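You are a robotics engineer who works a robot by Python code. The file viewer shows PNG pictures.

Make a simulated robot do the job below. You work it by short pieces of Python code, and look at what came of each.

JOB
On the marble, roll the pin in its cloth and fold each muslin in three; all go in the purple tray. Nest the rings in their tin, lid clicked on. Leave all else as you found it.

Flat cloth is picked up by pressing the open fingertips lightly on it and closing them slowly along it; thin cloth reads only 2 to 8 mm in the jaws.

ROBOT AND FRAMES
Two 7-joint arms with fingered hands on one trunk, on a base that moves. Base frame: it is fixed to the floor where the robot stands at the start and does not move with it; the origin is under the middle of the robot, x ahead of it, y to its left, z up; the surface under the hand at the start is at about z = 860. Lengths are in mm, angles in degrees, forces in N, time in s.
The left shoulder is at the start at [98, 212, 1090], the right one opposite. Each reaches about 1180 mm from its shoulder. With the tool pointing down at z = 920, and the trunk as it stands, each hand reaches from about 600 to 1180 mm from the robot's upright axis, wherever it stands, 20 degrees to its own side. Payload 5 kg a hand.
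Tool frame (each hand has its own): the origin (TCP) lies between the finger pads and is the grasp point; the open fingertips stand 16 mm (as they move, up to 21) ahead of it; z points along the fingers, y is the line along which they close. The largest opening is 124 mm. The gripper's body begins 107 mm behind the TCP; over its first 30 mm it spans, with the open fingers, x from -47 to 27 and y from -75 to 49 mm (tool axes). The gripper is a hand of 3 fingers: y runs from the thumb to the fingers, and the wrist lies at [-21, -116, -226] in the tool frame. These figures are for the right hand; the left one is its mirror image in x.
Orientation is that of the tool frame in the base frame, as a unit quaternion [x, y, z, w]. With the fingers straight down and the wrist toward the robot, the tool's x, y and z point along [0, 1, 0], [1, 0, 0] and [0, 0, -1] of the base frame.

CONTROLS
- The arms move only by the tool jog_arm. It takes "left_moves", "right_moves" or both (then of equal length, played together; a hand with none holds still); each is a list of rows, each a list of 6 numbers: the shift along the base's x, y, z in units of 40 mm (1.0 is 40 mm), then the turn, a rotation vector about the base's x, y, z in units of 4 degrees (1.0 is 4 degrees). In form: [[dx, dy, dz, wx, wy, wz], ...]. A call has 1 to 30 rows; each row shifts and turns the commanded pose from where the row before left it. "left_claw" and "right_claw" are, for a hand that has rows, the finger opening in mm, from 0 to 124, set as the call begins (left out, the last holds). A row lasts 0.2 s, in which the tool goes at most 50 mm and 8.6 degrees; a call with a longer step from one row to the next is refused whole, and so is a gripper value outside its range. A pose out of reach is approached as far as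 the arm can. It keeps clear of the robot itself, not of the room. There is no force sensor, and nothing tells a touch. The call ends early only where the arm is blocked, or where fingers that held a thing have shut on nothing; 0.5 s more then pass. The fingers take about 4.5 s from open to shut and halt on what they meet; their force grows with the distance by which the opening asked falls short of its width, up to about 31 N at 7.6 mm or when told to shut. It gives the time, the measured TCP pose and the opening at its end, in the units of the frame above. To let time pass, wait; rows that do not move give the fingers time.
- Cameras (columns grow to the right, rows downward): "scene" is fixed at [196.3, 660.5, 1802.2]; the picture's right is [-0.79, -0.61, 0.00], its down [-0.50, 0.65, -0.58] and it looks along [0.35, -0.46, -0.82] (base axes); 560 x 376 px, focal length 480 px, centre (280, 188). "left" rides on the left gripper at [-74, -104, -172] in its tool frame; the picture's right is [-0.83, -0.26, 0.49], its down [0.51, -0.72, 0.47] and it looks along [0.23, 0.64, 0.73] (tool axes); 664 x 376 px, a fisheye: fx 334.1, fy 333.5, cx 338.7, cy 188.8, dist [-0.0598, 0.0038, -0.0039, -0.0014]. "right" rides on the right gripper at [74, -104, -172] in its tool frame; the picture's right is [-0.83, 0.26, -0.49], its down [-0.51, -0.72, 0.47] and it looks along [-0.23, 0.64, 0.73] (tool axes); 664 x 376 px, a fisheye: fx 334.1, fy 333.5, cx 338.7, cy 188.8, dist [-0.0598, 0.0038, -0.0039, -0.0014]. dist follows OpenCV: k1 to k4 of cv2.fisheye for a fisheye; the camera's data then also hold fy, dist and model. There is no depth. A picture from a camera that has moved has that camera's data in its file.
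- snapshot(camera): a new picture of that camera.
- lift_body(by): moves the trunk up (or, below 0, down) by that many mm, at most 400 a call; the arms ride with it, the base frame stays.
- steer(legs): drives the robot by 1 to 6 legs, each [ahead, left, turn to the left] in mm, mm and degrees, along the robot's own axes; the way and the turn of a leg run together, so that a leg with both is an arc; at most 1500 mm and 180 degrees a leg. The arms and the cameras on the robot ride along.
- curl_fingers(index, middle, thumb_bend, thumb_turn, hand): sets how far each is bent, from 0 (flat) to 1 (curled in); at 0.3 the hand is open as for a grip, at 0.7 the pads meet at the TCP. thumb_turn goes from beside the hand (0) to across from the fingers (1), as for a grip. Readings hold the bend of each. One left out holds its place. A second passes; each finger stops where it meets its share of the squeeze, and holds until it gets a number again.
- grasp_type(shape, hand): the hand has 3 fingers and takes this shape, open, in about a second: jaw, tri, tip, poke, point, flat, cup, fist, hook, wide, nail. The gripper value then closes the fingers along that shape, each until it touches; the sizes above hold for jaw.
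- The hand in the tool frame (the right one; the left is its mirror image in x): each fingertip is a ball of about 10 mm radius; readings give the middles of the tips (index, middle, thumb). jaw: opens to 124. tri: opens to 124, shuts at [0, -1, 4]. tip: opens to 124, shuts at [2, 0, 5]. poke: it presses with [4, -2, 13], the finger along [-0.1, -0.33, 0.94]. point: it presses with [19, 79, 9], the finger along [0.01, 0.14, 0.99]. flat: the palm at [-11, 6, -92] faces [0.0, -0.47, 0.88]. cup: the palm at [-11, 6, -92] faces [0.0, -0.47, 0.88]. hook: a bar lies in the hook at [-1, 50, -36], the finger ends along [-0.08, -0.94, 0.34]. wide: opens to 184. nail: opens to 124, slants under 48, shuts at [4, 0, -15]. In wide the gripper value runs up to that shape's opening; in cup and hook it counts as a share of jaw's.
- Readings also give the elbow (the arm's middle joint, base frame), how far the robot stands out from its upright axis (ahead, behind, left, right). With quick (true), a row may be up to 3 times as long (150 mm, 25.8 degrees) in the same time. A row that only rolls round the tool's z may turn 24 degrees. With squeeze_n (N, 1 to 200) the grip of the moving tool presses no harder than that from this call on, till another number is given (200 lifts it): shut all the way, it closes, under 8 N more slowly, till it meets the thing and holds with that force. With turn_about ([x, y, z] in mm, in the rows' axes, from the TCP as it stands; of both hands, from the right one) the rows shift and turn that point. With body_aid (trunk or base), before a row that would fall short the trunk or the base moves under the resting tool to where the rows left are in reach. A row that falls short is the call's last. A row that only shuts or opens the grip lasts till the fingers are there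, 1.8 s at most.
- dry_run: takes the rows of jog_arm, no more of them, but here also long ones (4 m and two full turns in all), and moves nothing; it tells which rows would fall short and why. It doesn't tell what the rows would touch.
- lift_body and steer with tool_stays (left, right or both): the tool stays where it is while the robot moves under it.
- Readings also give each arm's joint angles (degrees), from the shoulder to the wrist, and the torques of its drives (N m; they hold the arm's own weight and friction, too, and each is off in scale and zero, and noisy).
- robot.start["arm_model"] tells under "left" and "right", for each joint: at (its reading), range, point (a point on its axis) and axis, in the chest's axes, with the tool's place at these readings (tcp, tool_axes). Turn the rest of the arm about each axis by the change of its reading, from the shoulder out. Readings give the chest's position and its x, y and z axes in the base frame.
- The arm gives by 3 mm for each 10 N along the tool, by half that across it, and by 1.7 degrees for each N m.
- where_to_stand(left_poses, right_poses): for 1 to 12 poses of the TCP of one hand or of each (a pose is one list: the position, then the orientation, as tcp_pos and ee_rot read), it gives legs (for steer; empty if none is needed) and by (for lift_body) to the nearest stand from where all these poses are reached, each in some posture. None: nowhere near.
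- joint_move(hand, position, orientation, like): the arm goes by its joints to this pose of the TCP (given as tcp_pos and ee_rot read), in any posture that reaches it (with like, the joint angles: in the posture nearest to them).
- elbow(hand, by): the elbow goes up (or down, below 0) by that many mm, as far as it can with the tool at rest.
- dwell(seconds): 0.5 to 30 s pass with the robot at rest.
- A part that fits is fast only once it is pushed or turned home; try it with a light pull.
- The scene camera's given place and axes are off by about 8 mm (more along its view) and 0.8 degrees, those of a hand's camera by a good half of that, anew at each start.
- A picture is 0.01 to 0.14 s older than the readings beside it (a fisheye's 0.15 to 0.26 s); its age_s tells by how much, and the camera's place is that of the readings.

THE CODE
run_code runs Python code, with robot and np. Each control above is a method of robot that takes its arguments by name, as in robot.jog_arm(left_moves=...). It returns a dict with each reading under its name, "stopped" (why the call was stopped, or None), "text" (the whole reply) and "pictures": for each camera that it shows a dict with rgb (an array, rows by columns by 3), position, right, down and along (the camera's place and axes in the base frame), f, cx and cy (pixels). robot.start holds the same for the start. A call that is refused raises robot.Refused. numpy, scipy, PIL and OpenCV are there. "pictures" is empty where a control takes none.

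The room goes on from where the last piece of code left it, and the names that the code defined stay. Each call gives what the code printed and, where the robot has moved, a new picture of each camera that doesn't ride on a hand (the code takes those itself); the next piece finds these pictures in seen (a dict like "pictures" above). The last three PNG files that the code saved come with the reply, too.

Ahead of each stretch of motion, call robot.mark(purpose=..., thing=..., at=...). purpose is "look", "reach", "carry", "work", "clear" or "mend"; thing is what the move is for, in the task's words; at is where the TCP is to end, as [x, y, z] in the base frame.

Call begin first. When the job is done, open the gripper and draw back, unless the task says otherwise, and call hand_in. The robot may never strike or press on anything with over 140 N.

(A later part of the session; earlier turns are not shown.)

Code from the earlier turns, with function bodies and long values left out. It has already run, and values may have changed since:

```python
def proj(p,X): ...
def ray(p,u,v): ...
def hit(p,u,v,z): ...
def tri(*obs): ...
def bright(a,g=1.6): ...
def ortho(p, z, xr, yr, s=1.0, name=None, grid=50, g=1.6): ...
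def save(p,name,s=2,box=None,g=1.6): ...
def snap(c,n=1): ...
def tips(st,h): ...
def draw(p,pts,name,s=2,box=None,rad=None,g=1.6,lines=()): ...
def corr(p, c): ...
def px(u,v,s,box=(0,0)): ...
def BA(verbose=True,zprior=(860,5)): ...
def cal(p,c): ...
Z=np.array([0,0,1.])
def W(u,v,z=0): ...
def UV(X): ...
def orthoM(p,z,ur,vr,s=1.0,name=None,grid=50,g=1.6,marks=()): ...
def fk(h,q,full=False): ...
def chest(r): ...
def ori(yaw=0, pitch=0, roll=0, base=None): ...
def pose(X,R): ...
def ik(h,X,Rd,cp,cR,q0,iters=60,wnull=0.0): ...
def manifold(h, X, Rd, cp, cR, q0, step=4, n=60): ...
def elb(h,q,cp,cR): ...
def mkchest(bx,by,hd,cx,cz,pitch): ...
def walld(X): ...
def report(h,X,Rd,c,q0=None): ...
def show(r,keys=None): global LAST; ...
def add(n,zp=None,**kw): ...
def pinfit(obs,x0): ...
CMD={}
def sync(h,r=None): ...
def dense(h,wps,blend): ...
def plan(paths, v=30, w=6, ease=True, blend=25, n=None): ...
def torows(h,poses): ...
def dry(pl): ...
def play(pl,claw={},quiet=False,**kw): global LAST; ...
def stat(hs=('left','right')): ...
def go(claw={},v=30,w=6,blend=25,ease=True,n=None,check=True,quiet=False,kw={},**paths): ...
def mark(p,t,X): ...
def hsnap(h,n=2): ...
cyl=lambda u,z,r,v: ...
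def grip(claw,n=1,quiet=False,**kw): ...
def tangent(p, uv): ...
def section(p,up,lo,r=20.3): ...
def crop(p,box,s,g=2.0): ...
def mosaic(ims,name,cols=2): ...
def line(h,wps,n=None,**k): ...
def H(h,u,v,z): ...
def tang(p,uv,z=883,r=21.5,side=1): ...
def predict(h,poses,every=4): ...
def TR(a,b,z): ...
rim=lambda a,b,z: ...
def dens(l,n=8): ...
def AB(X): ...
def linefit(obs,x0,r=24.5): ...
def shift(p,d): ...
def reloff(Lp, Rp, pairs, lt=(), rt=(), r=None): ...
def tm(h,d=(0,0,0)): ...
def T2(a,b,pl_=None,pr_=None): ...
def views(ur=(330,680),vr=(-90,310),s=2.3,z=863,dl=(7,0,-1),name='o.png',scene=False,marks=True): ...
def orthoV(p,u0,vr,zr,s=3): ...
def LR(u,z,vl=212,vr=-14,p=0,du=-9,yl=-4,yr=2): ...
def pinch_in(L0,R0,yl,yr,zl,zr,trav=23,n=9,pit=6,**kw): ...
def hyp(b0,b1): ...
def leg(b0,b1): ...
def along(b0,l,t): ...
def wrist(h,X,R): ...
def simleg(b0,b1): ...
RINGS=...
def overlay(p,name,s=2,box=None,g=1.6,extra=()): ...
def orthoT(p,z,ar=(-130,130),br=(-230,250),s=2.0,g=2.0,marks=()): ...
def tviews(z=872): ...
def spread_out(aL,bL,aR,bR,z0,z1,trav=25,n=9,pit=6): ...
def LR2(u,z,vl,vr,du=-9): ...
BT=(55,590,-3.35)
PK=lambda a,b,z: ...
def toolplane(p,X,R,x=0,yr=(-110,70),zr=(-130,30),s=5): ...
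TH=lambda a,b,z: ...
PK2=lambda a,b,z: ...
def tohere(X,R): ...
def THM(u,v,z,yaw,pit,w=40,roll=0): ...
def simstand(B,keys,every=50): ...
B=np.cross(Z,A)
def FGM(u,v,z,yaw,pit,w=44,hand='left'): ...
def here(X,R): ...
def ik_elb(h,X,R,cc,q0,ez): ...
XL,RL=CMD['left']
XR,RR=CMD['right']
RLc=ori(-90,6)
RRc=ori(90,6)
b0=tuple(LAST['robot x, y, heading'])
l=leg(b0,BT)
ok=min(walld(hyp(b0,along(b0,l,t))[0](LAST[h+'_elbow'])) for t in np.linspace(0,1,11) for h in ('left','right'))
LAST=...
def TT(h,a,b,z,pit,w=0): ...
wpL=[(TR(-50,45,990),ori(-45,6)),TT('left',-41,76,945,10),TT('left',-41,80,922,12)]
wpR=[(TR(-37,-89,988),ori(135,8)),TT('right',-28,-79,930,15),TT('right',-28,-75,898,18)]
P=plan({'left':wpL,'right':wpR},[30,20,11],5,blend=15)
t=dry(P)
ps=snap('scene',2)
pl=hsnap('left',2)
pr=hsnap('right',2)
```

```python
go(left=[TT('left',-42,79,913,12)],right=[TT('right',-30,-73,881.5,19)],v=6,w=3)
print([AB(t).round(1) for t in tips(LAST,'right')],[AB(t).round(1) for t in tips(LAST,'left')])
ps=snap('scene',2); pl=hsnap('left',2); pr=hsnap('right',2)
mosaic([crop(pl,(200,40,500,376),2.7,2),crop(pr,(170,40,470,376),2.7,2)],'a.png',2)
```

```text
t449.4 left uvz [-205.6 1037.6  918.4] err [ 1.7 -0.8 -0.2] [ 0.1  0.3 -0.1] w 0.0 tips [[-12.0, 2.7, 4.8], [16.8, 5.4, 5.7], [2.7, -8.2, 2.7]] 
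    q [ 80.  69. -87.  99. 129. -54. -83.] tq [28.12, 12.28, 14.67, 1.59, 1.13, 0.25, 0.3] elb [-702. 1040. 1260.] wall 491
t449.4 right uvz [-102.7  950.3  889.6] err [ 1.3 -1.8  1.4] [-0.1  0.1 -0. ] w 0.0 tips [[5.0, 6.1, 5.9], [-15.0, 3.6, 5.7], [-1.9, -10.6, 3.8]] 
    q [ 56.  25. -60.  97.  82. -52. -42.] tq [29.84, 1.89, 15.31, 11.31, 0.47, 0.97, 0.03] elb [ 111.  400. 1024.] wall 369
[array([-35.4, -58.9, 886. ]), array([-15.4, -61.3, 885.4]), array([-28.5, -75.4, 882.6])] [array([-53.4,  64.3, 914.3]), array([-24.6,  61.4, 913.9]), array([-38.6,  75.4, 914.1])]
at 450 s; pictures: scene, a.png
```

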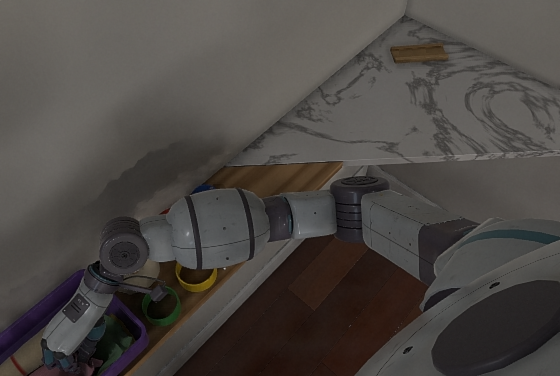

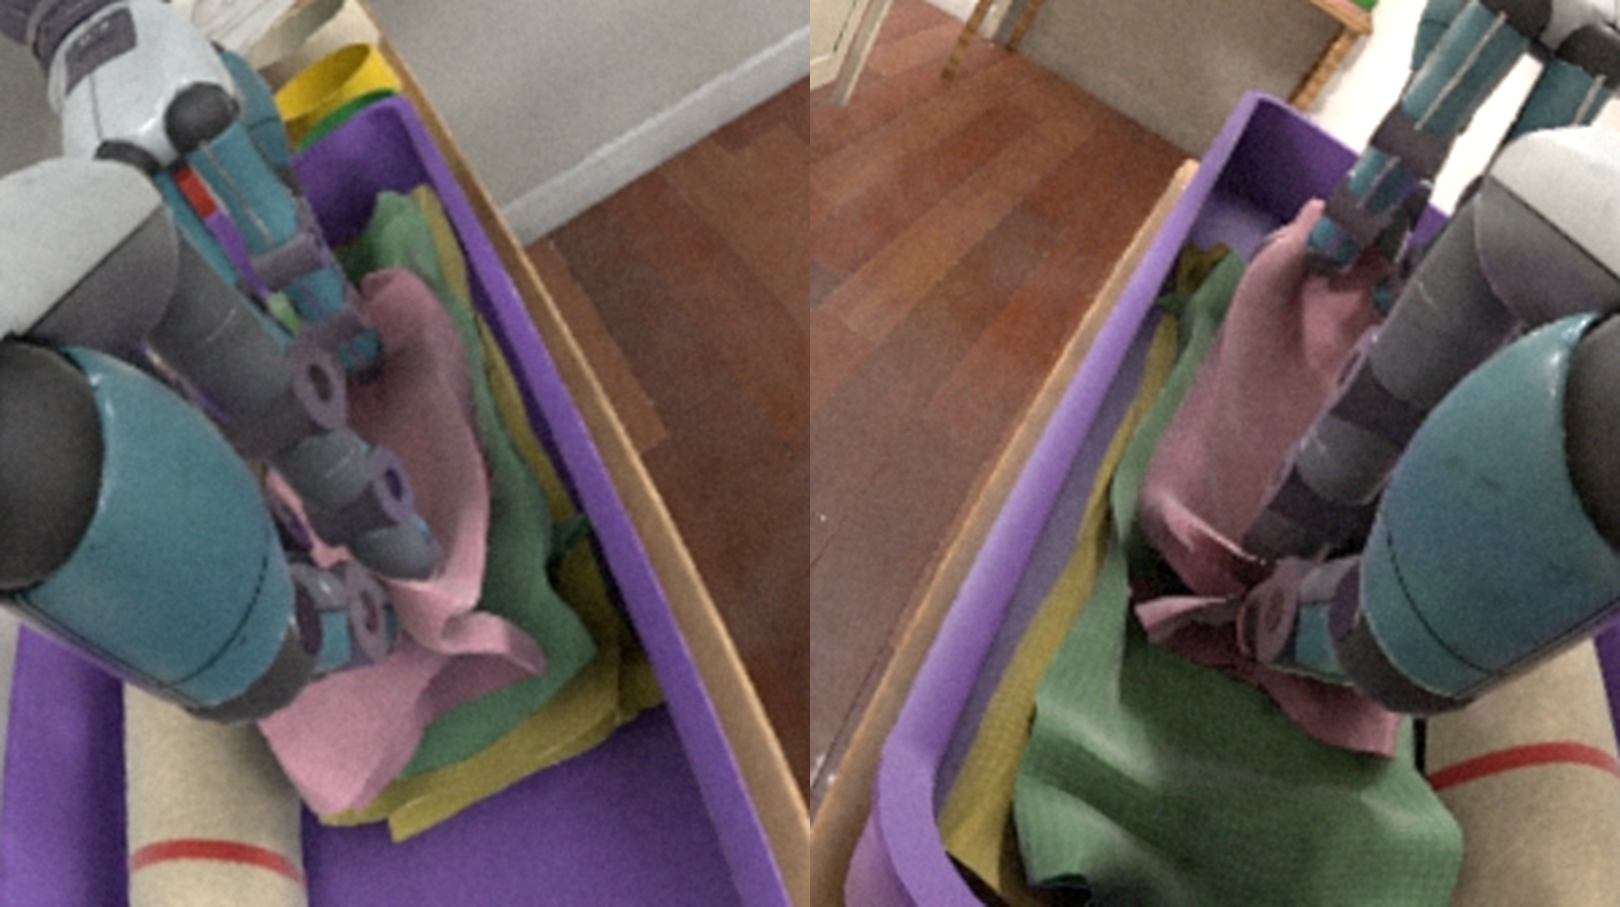

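```python
mark('work','pink muslin',TT('left',-42,116,914,12)[0])
Pl=[];Pr=[]
for k in range(1,11):
    w=min(34,5.4*k); f=np.clip((k-2)/8,0,1)
    Pr.append(TT('right',-30,-73,880,19,w)); Pl.append(TT('left',-42,79+37*f,913+2*f,12))
play({'left':Pl,'right':Pr},{'right':34})
print([AB(t).round(1) for t in tips(LAST,'right')],[AB(t).round(1) for t in tips(LAST,'left')])
ps=snap('scene',2); pl=hsnap('left',2); pr=hsnap('right',2)
mosaic([crop(pl,(200,40,500,376),2.7,2),crop(pr,(170,40,470,376),2.7,2)],'a.png',2); tviews(880)
```

```text
t452.0 left uvz [-231.5 1063.7  920.1] err [ 1.9 -0.9 -0.5] [ 0.1  0.3 -0.1] w 0.0 tips [[-12.0, 2.7, 4.8], [16.8, 5.4, 5.7], [2.7, -8.2, 2.7]] 
    q [ 80.  70. -87.  97. 132. -57. -87.] tq [27.38, 14.41, 14.73, 1.71, 1.07, 0.13, 0.26] elb [-715. 1036. 1267.] wall 504
t452.0 right uvz [-113.1  961.1  894.8] err [ 2.3 -2.4  2.6] [-0.2 -0.2 -0.1] w 33.6 tips [[7.1, 26.8, 5.0], [-15.6, 27.6, 5.2], [0.2, -27.4, 4.3]] 
    q [ 58.  24. -61.  97.  81. -52. -40.] tq [28.0, 0.44, 15.0, 10.37, 0.47, 1.2, -0.09] elb [ 110.  414. 1028.] wall 360
[array([-37.1, -24.6, 898.7]), array([-14.4, -23.9, 898.8]), array([-30.3, -76.2, 881.9])] [array([-53.3, 101.1, 916. ]), array([-24.5,  98.2, 915.6]), array([-38.6, 112.1, 915.8])]
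at 452 s; pictures: scene, a.png, o.png
```

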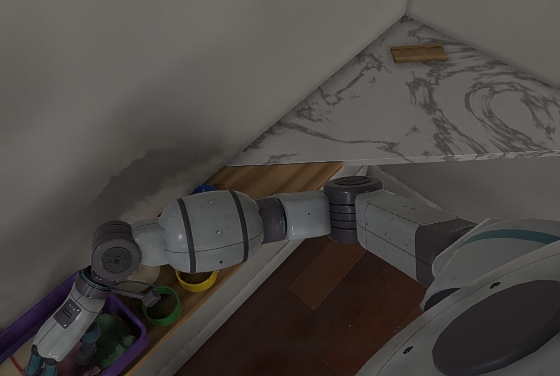

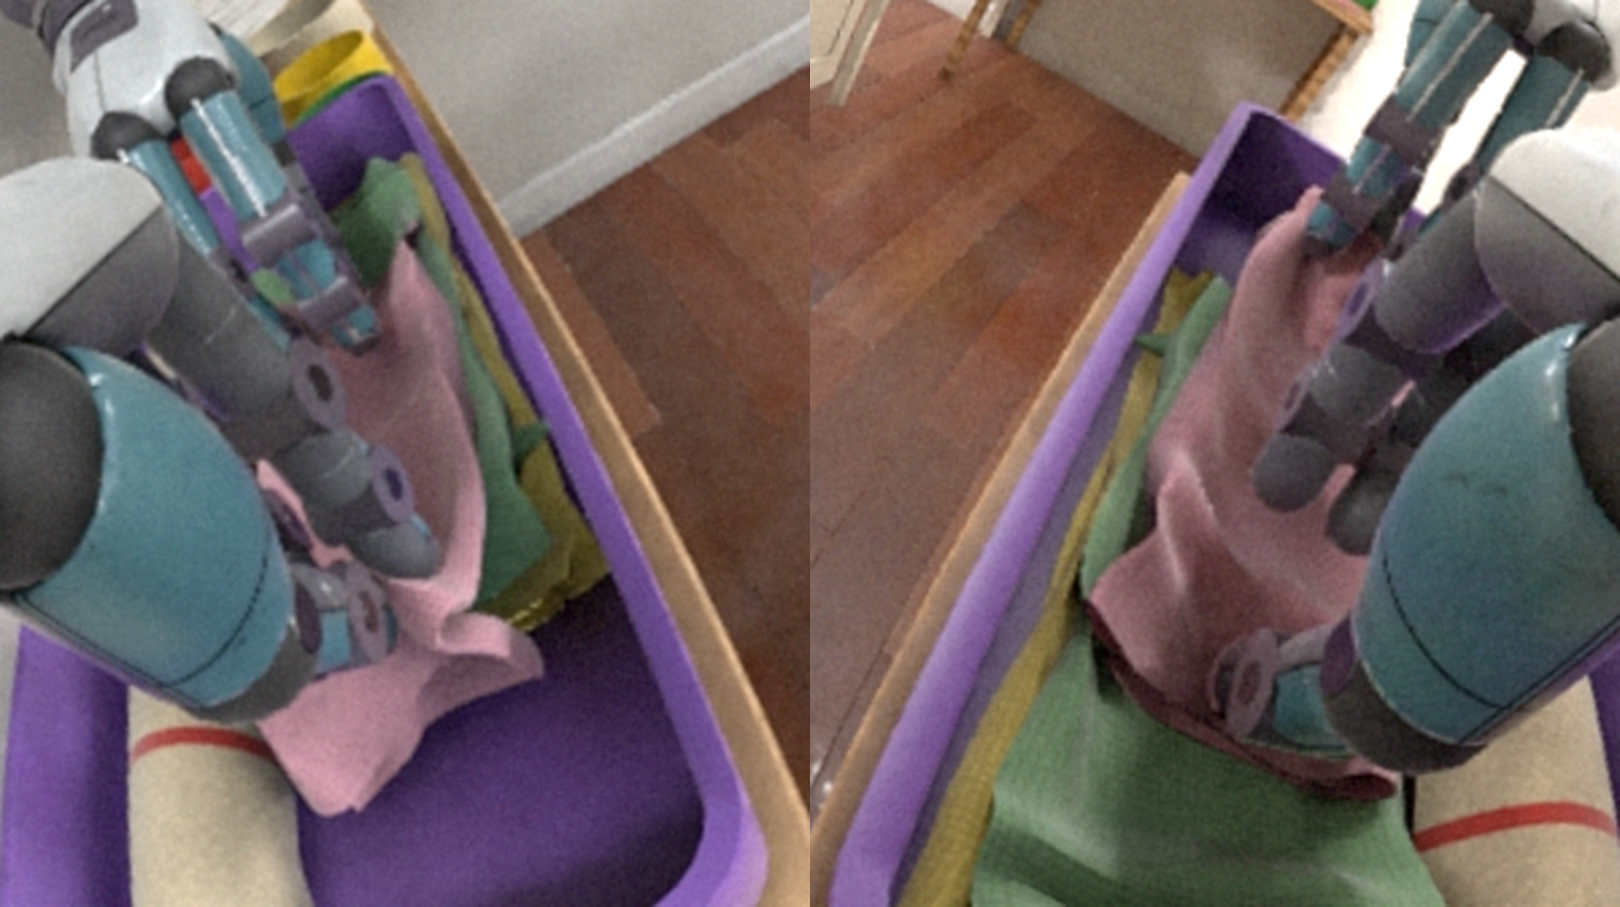

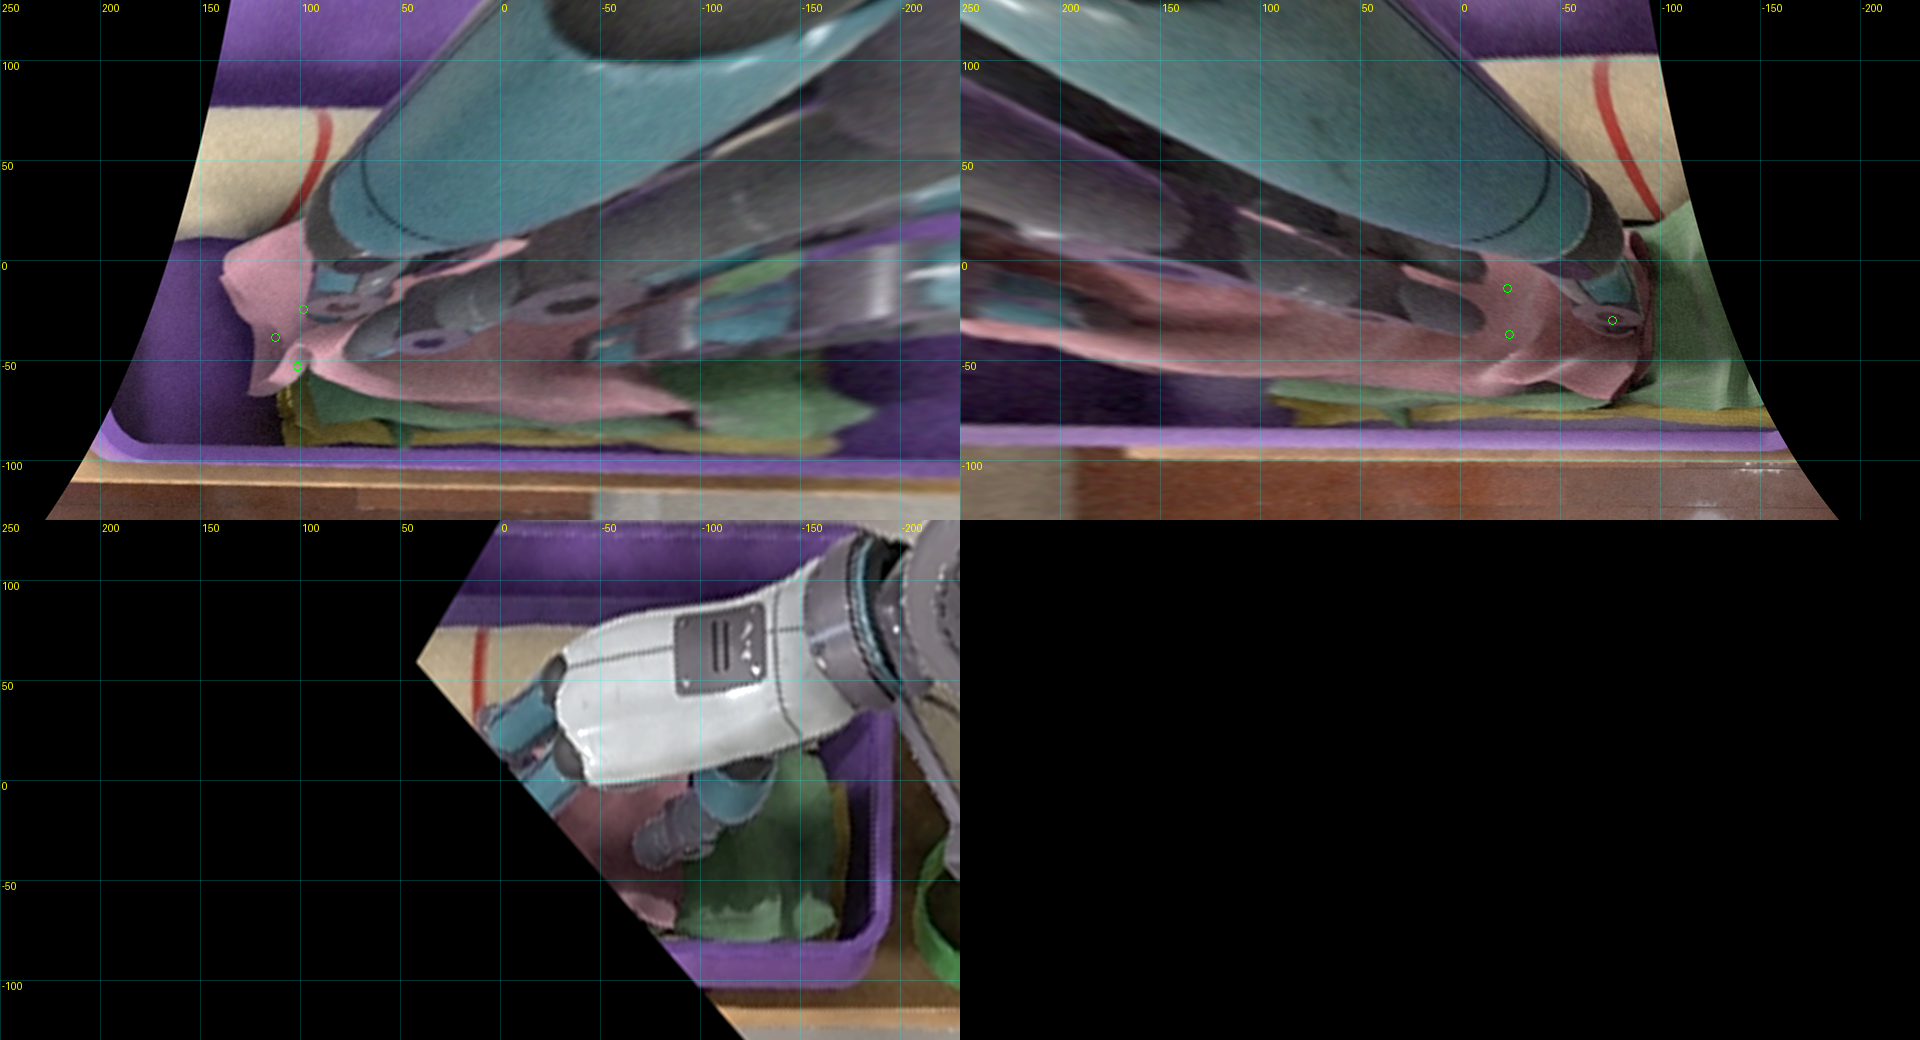

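```python
go(left=[TT('left',-44,127,906,13),TT('left',-44,126,888,14),TT('left',-44,125,875.5,15)],v=[7,8,6],w=3,blend=8)
print([AB(t).round(1) for t in tips(LAST,'right')],[AB(t).round(1) for t in tips(LAST,'left')])
ps=snap('scene',2); pl=hsnap('left',2); pr=hsnap('right',2)
mosaic([crop(pl,(200,40,500,376),2.7,2),crop(pr,(170,40,470,376),2.7,2)],'a.png',2)
mosaic([orthoT(pl,914,(-130,60),(0,240),3.5),orthoT(pl,868,(-130,60),(0,240),3.5)],'o.png',2)
```

```text
t454.3 left uvz [-239.  1068.4  883. ] err [ 2.5 -1.3  1.5] [ 0.  -0.1  0.1] w 0.0 tips [[-12.0, 2.7, 4.8], [16.8, 5.4, 5.7], [2.7, -8.2, 2.7]] 
    q [ 75.  69. -86.  92. 136. -57. -94.] tq [23.92, 15.72, 11.91, 1.98, 0.63, -0.21, 0.23] elb [-713. 1033. 1248.] wall 504
[array([-37.5, -24.3, 898.3]), array([-14.8, -23.5, 898.4]), array([-30.7, -75.8, 881.5])] [array([-55.2, 109.4, 879. ]), array([-26.4, 106.6, 878.9]), array([-40.5, 120.5, 878.3])]
at 454 s; pictures: scene, a.png, o.png
```

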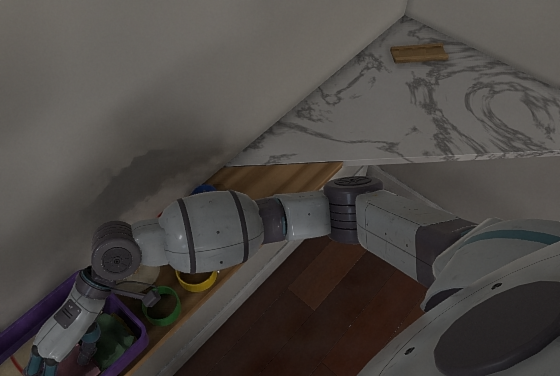

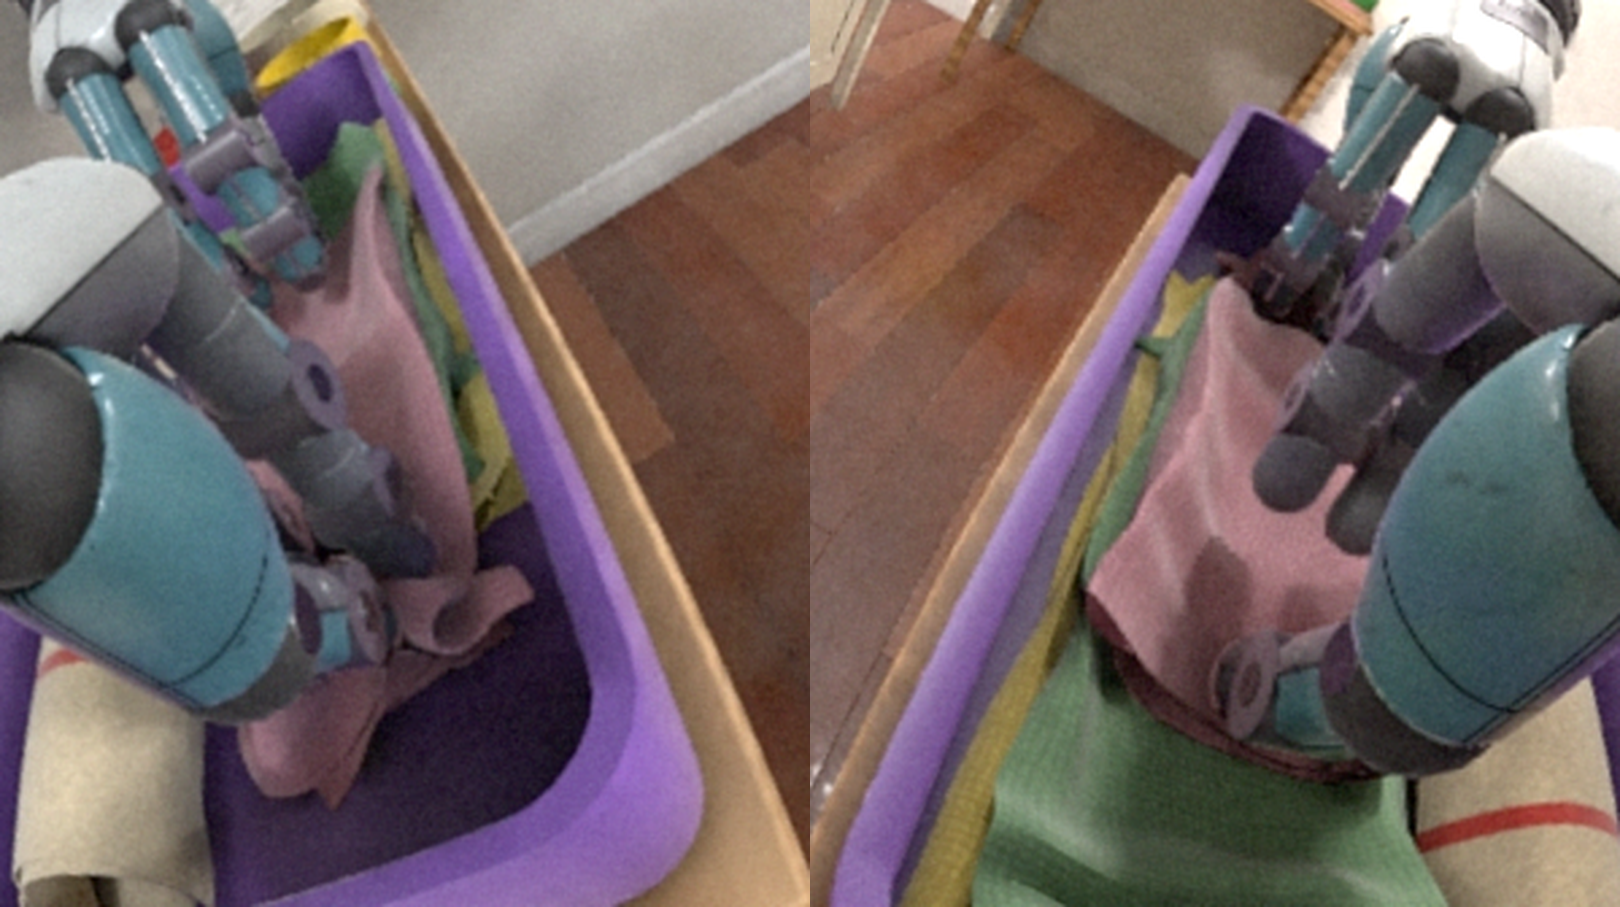

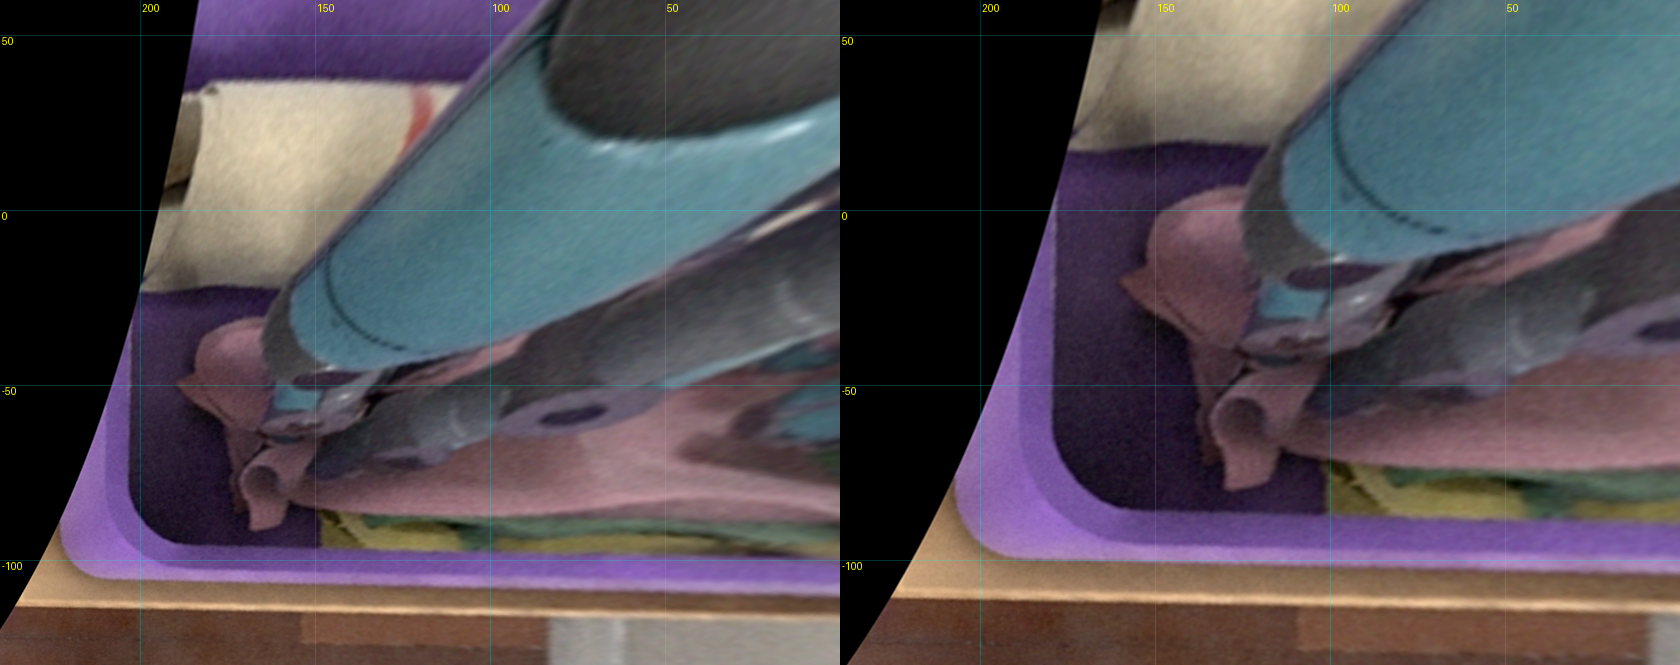

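```python
Pl=[]
for k in range(1,13):
    w=min(60,5.3*k); f=np.clip(k/11,0,1)
    Pl.append(TT('left',-44,124+39*f,876,15,w))
mark('work','pink muslin',Pl[-1][0])
play({'left':Pl},{'left':60})
print([AB(t).round(1) for t in tips(LAST,'right')],[AB(t).round(1) for t in tips(LAST,'left')])
ps=snap('scene',2); pl=hsnap('left',2); pr=hsnap('right',2)
mosaic([crop(pl,(200,40,500,376),2.7,2),crop(pr,(170,40,470,376),2.7,2)],'a.png',2); tviews(876)
```

```text
t456.8 left uvz [-245.9 1075.4  891.9] err [ 1.9 -0.7  2.1] [0.3 0.2 0. ] w 61.2 tips [[-8.9, 38.8, 4.7], [16.0, 39.2, 3.5], [1.0, -42.3, 3.4]] 
    q [ 77.  70. -87.  92. 137. -58. -94.] tq [23.52, 16.61, 12.17, 0.1, 0.46, -0.13, 0.19] elb [-716. 1033. 1256.] wall 506
[array([-37.5, -24.4, 898.5]), array([-14.8, -23.6, 898.6]), array([-30.7, -75.9, 881.7])] [array([-52.1,  84.4, 897.1]), array([-27.2,  84.3, 898.4]), array([-42.2, 163.2, 877.9])]
at 457 s; pictures: scene, a.png, o.png
```

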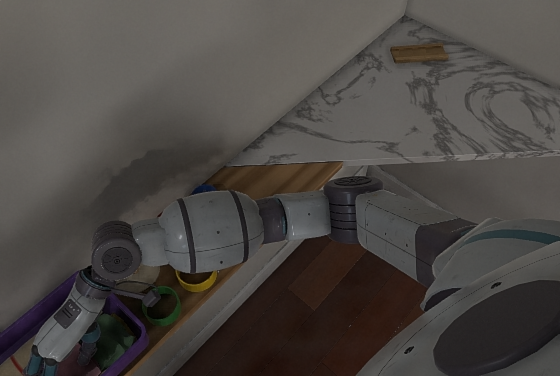

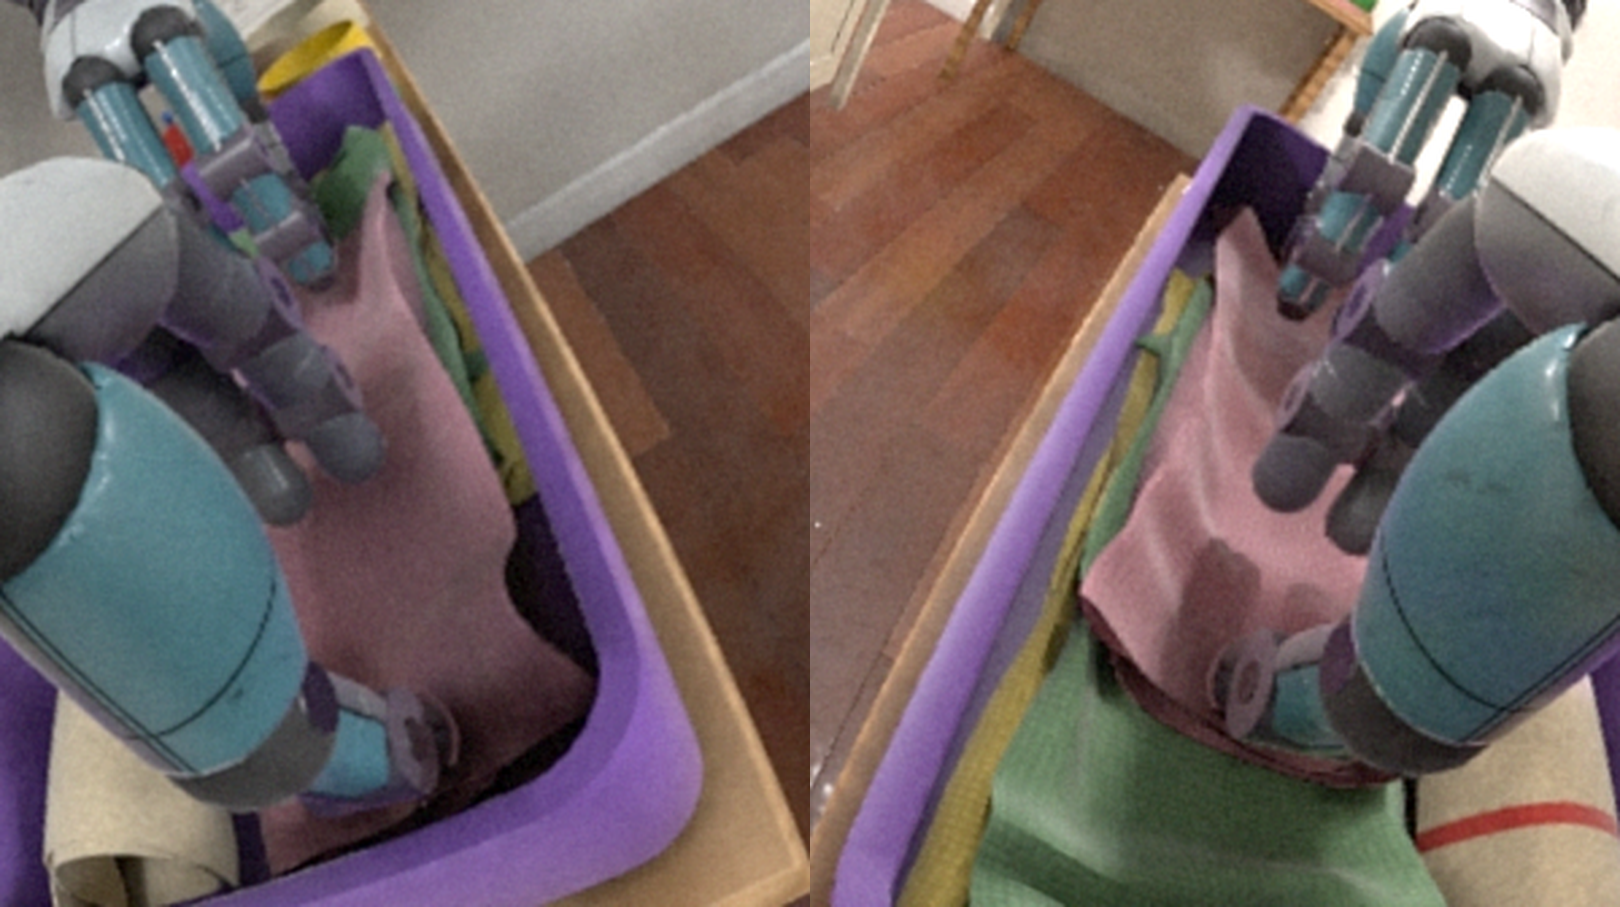

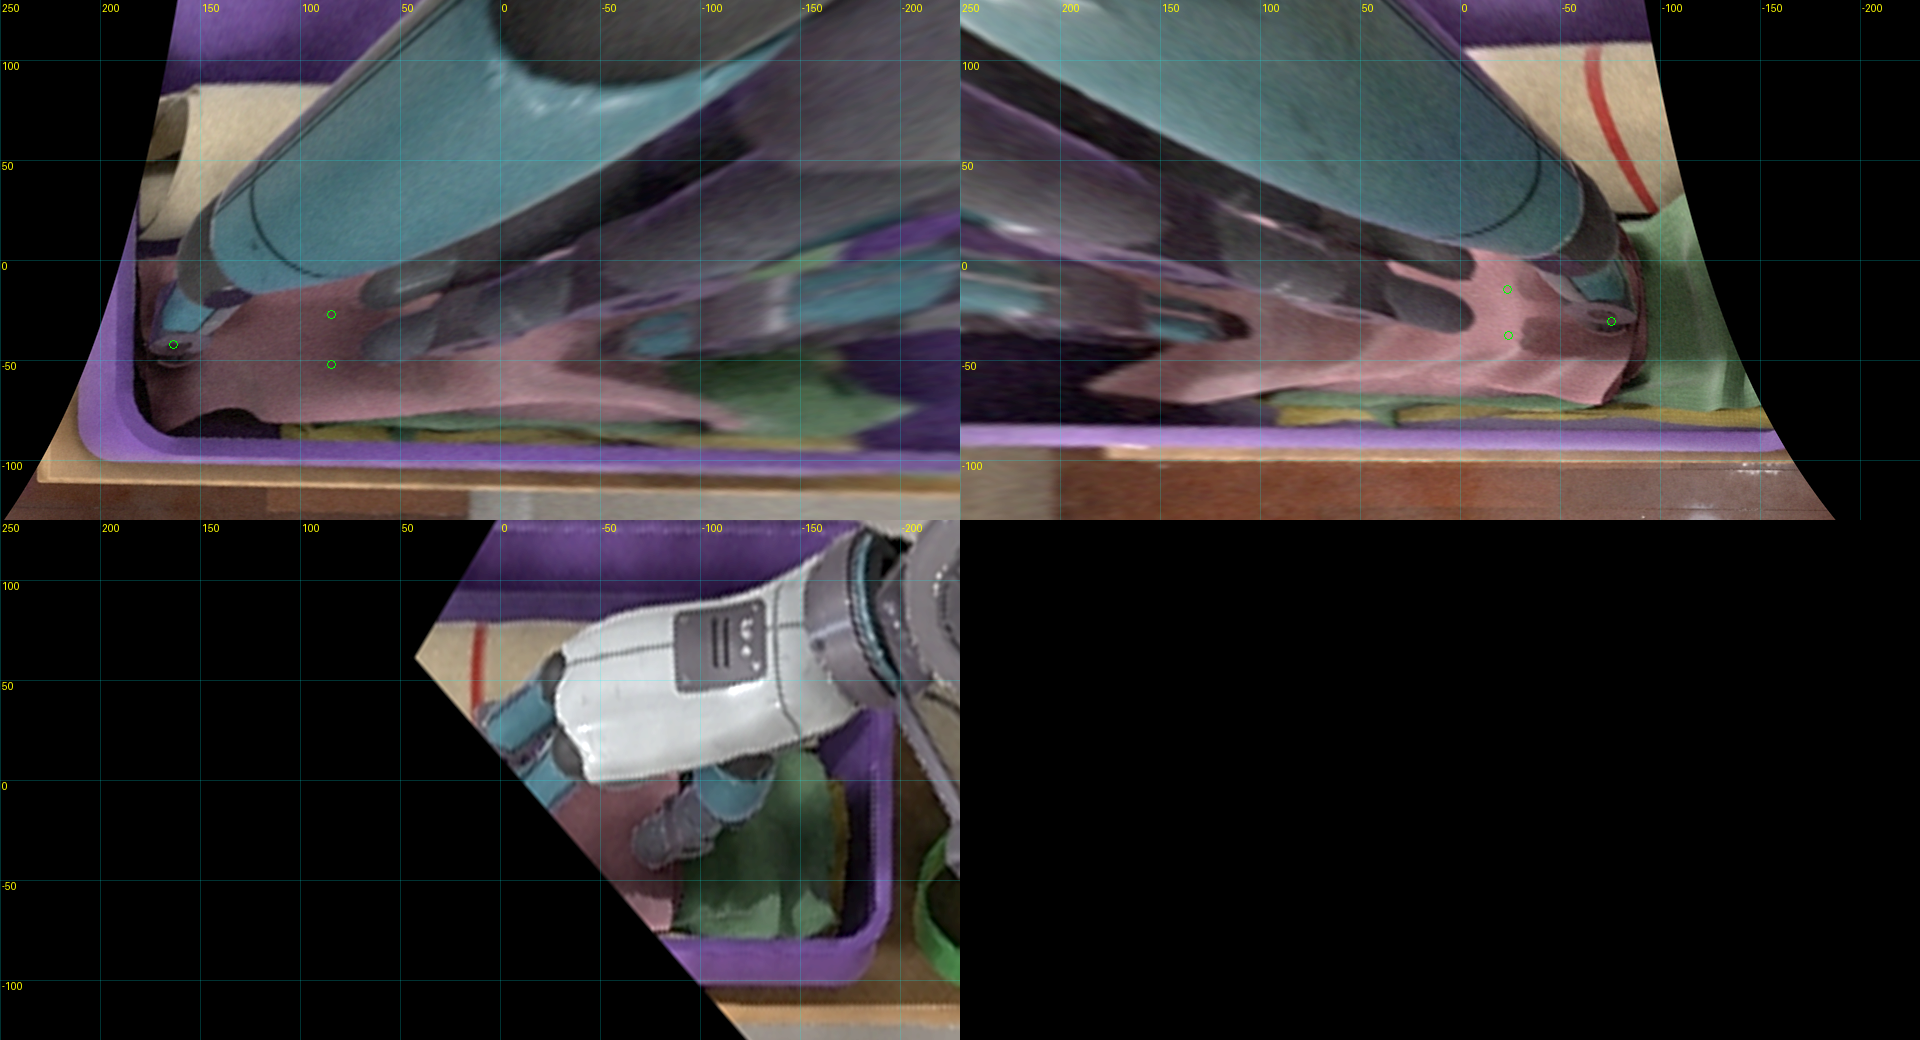

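```python
XL,RL=CMD['left']; XR,RR=CMD['right']
mark('clear','pink muslin',TR(-55,-130,990))
go(left=[(XL+22*Z-2*B,RL),(TR(-70,135,995),ori(-32,5))],right=[(XR+22*Z,RR),(TR(-55,-130,995),ori(126,5))],claw={'right':104},v=[10,25],w=5)
pl=hsnap('left',3);pr=hsnap('right',3);ps=snap('scene',3)
mosaic([crop(pl,(200,0,560,376),2.6,1.8),crop(pr,(170,0,530,376),2.6,1.8)],'a.png',2)
tviews(882)
```

```text
t459.0 left uvz [-271.1 1064.   995. ] err [ 2.2 -0.8  0. ] [-0.  -0.1  0.2] w 60.6 tips [[-8.9, 38.8, 4.7], [16.0, 39.2, 3.5], [0.0, -41.0, 4.1]] 
    q [ 84.  80. -84. 110. 120. -53. -64.] tq [21.61, 12.38, 15.22, 1.27, 1.2, 0.6, 0.13] elb [-781. 1008. 1308.] wall 570
t459.0 right uvz [-73.8 886.5 995.8] err [ 1.5 -1.6  0.8] [0.4 0.  0.2] w 103.2 tips [[8.4, 60.5, 4.3], [-15.9, 61.5, 5.1], [-0.4, -62.4, 2.6]] 
    q [ 66.  31. -61. 113.  70. -66. -13.] tq [30.91, 3.03, 17.06, 9.03, 0.25, 1.44, -0.04] elb [ 167.  386. 1093.] wall 339
at 459 s; pictures: scene, a.png, o.png
```

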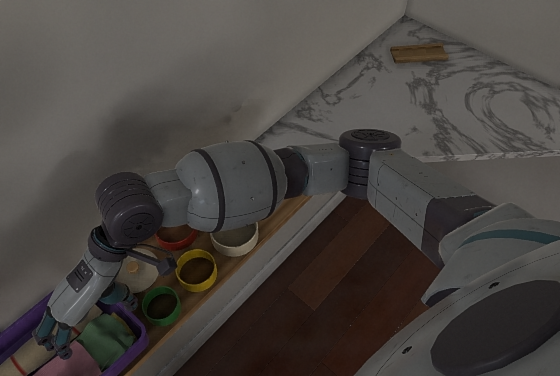

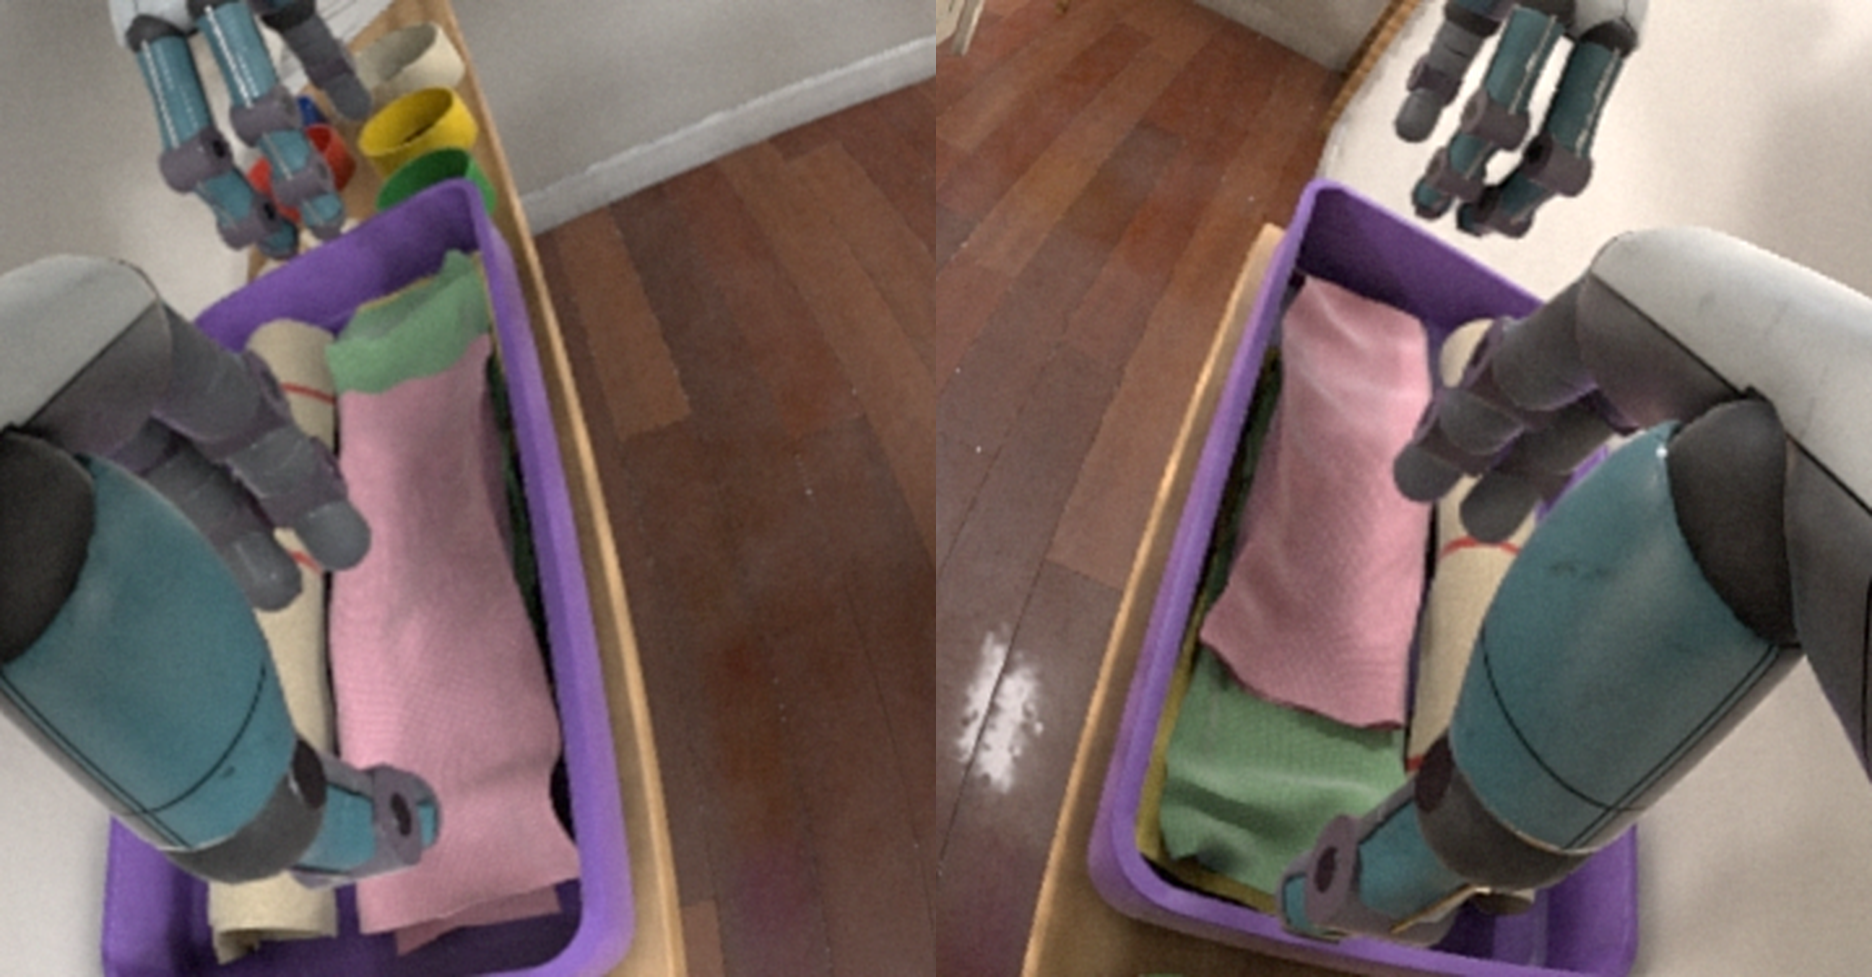

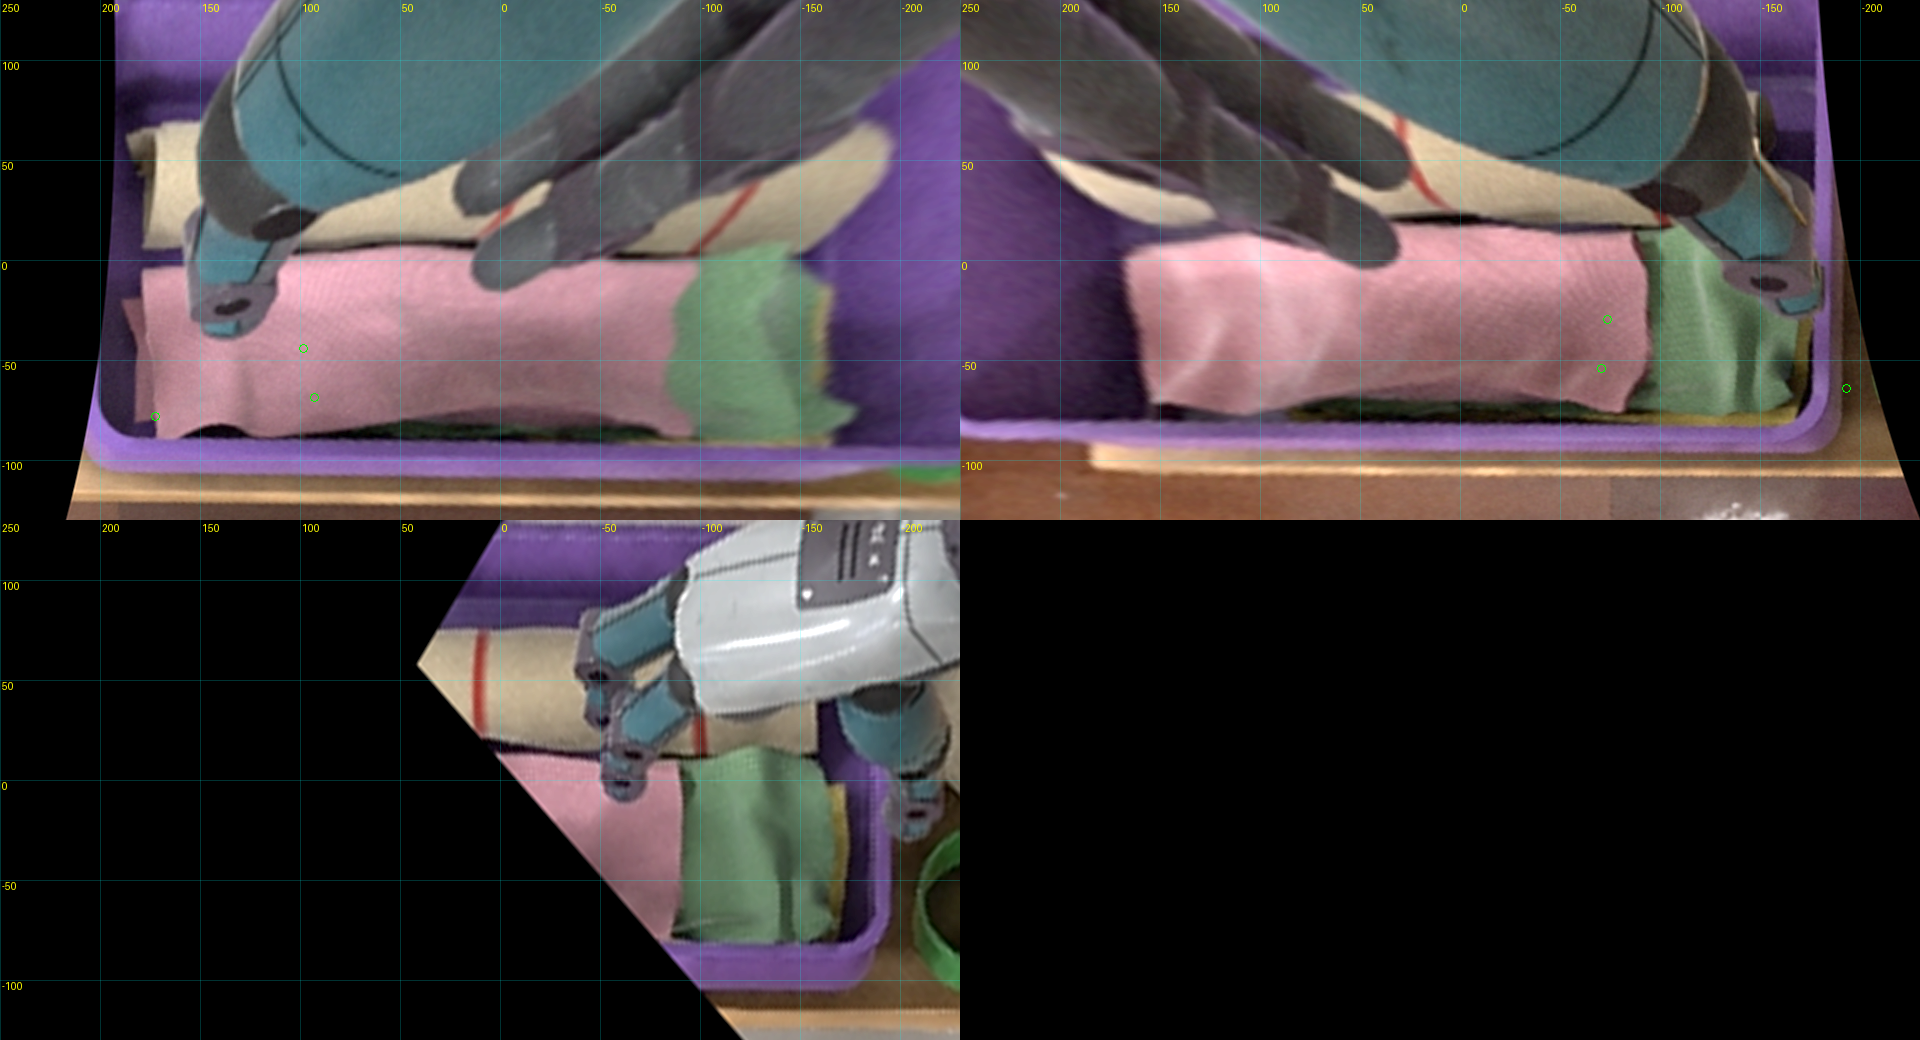

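```python
print(RINGS)
Rg=ori(114,0,-10)
wp=[(np.array([650,500,1000.]),ori(120,2,-5)),(np.array([690,392,965.]),Rg)]
P=plan({'right':wp},28,5)
t=dry(P); print(t[:60]); predict('right',P['right'],4); print(walld(wrist('right',*wp[-1])))
assert t.startswith('every row')
mark('reach','red ring',np.array([710,387,888.]))
play(P,{'right':106})
pr=hsnap('right',4);ps=snap('scene',3)
save(pr,'r.png',2.8); overlay(pr,'o.png')
```

```text
{'blue': (705.1, 288.8, 30.7, 31), 'red': (704.7, 386.9, 46.5, 30), 'yellow': (596.8, 433.1, 41.2, 33), 'green': (599.1, 532.9, 35.7, 31.5), 'tin': (595.0, 313.7, 52.9, 40.2), 'lid': (707, 511.1, 52.7, 4)}
every row is in reach
right fingertips at the last pose, as 
0 tcp [617. 633. 995.] e 0.0 q [ 66.  32. -60. 114.  70. -66. -13.] elb [ 397.  125. 1096.] wall 341
4 tcp [643. 528. 999.] e 0.0 q [ 65.  42. -57. 115.  72. -66. -17.] elb [ 356.   58. 1122.] wall 379
8 tcp [676. 429. 977.] e 0.0 q [ 63.  50. -55. 113.  72. -62. -22.] elb [ 312.   12. 1140.] wall 420
10 tcp [690. 392. 965.] e 0.0 q [ 62.  52. -55. 111.  71. -60. -24.] elb [ 297.    0. 1145.] wall 434
123.40876944837342
t461.7 right uvz [167.3 774.1 966.7] err [ 1.7 -2.   1.7] [-0.   0.1  0. ] w 105.8 tips [[9.3, 63.2, 4.8], [-15.8, 63.0, 5.0], [0.0, -63.8, 3.0]] 
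    q [ 62.  52. -54. 111.  72. -60. -24.] tq [27.76, 12.98, 18.28, 7.17, 0.09, 1.21, -0.11] elb [ 198.  221. 1145.] wall 435
at 462 s; pictures: scene, r.png, o.png
```

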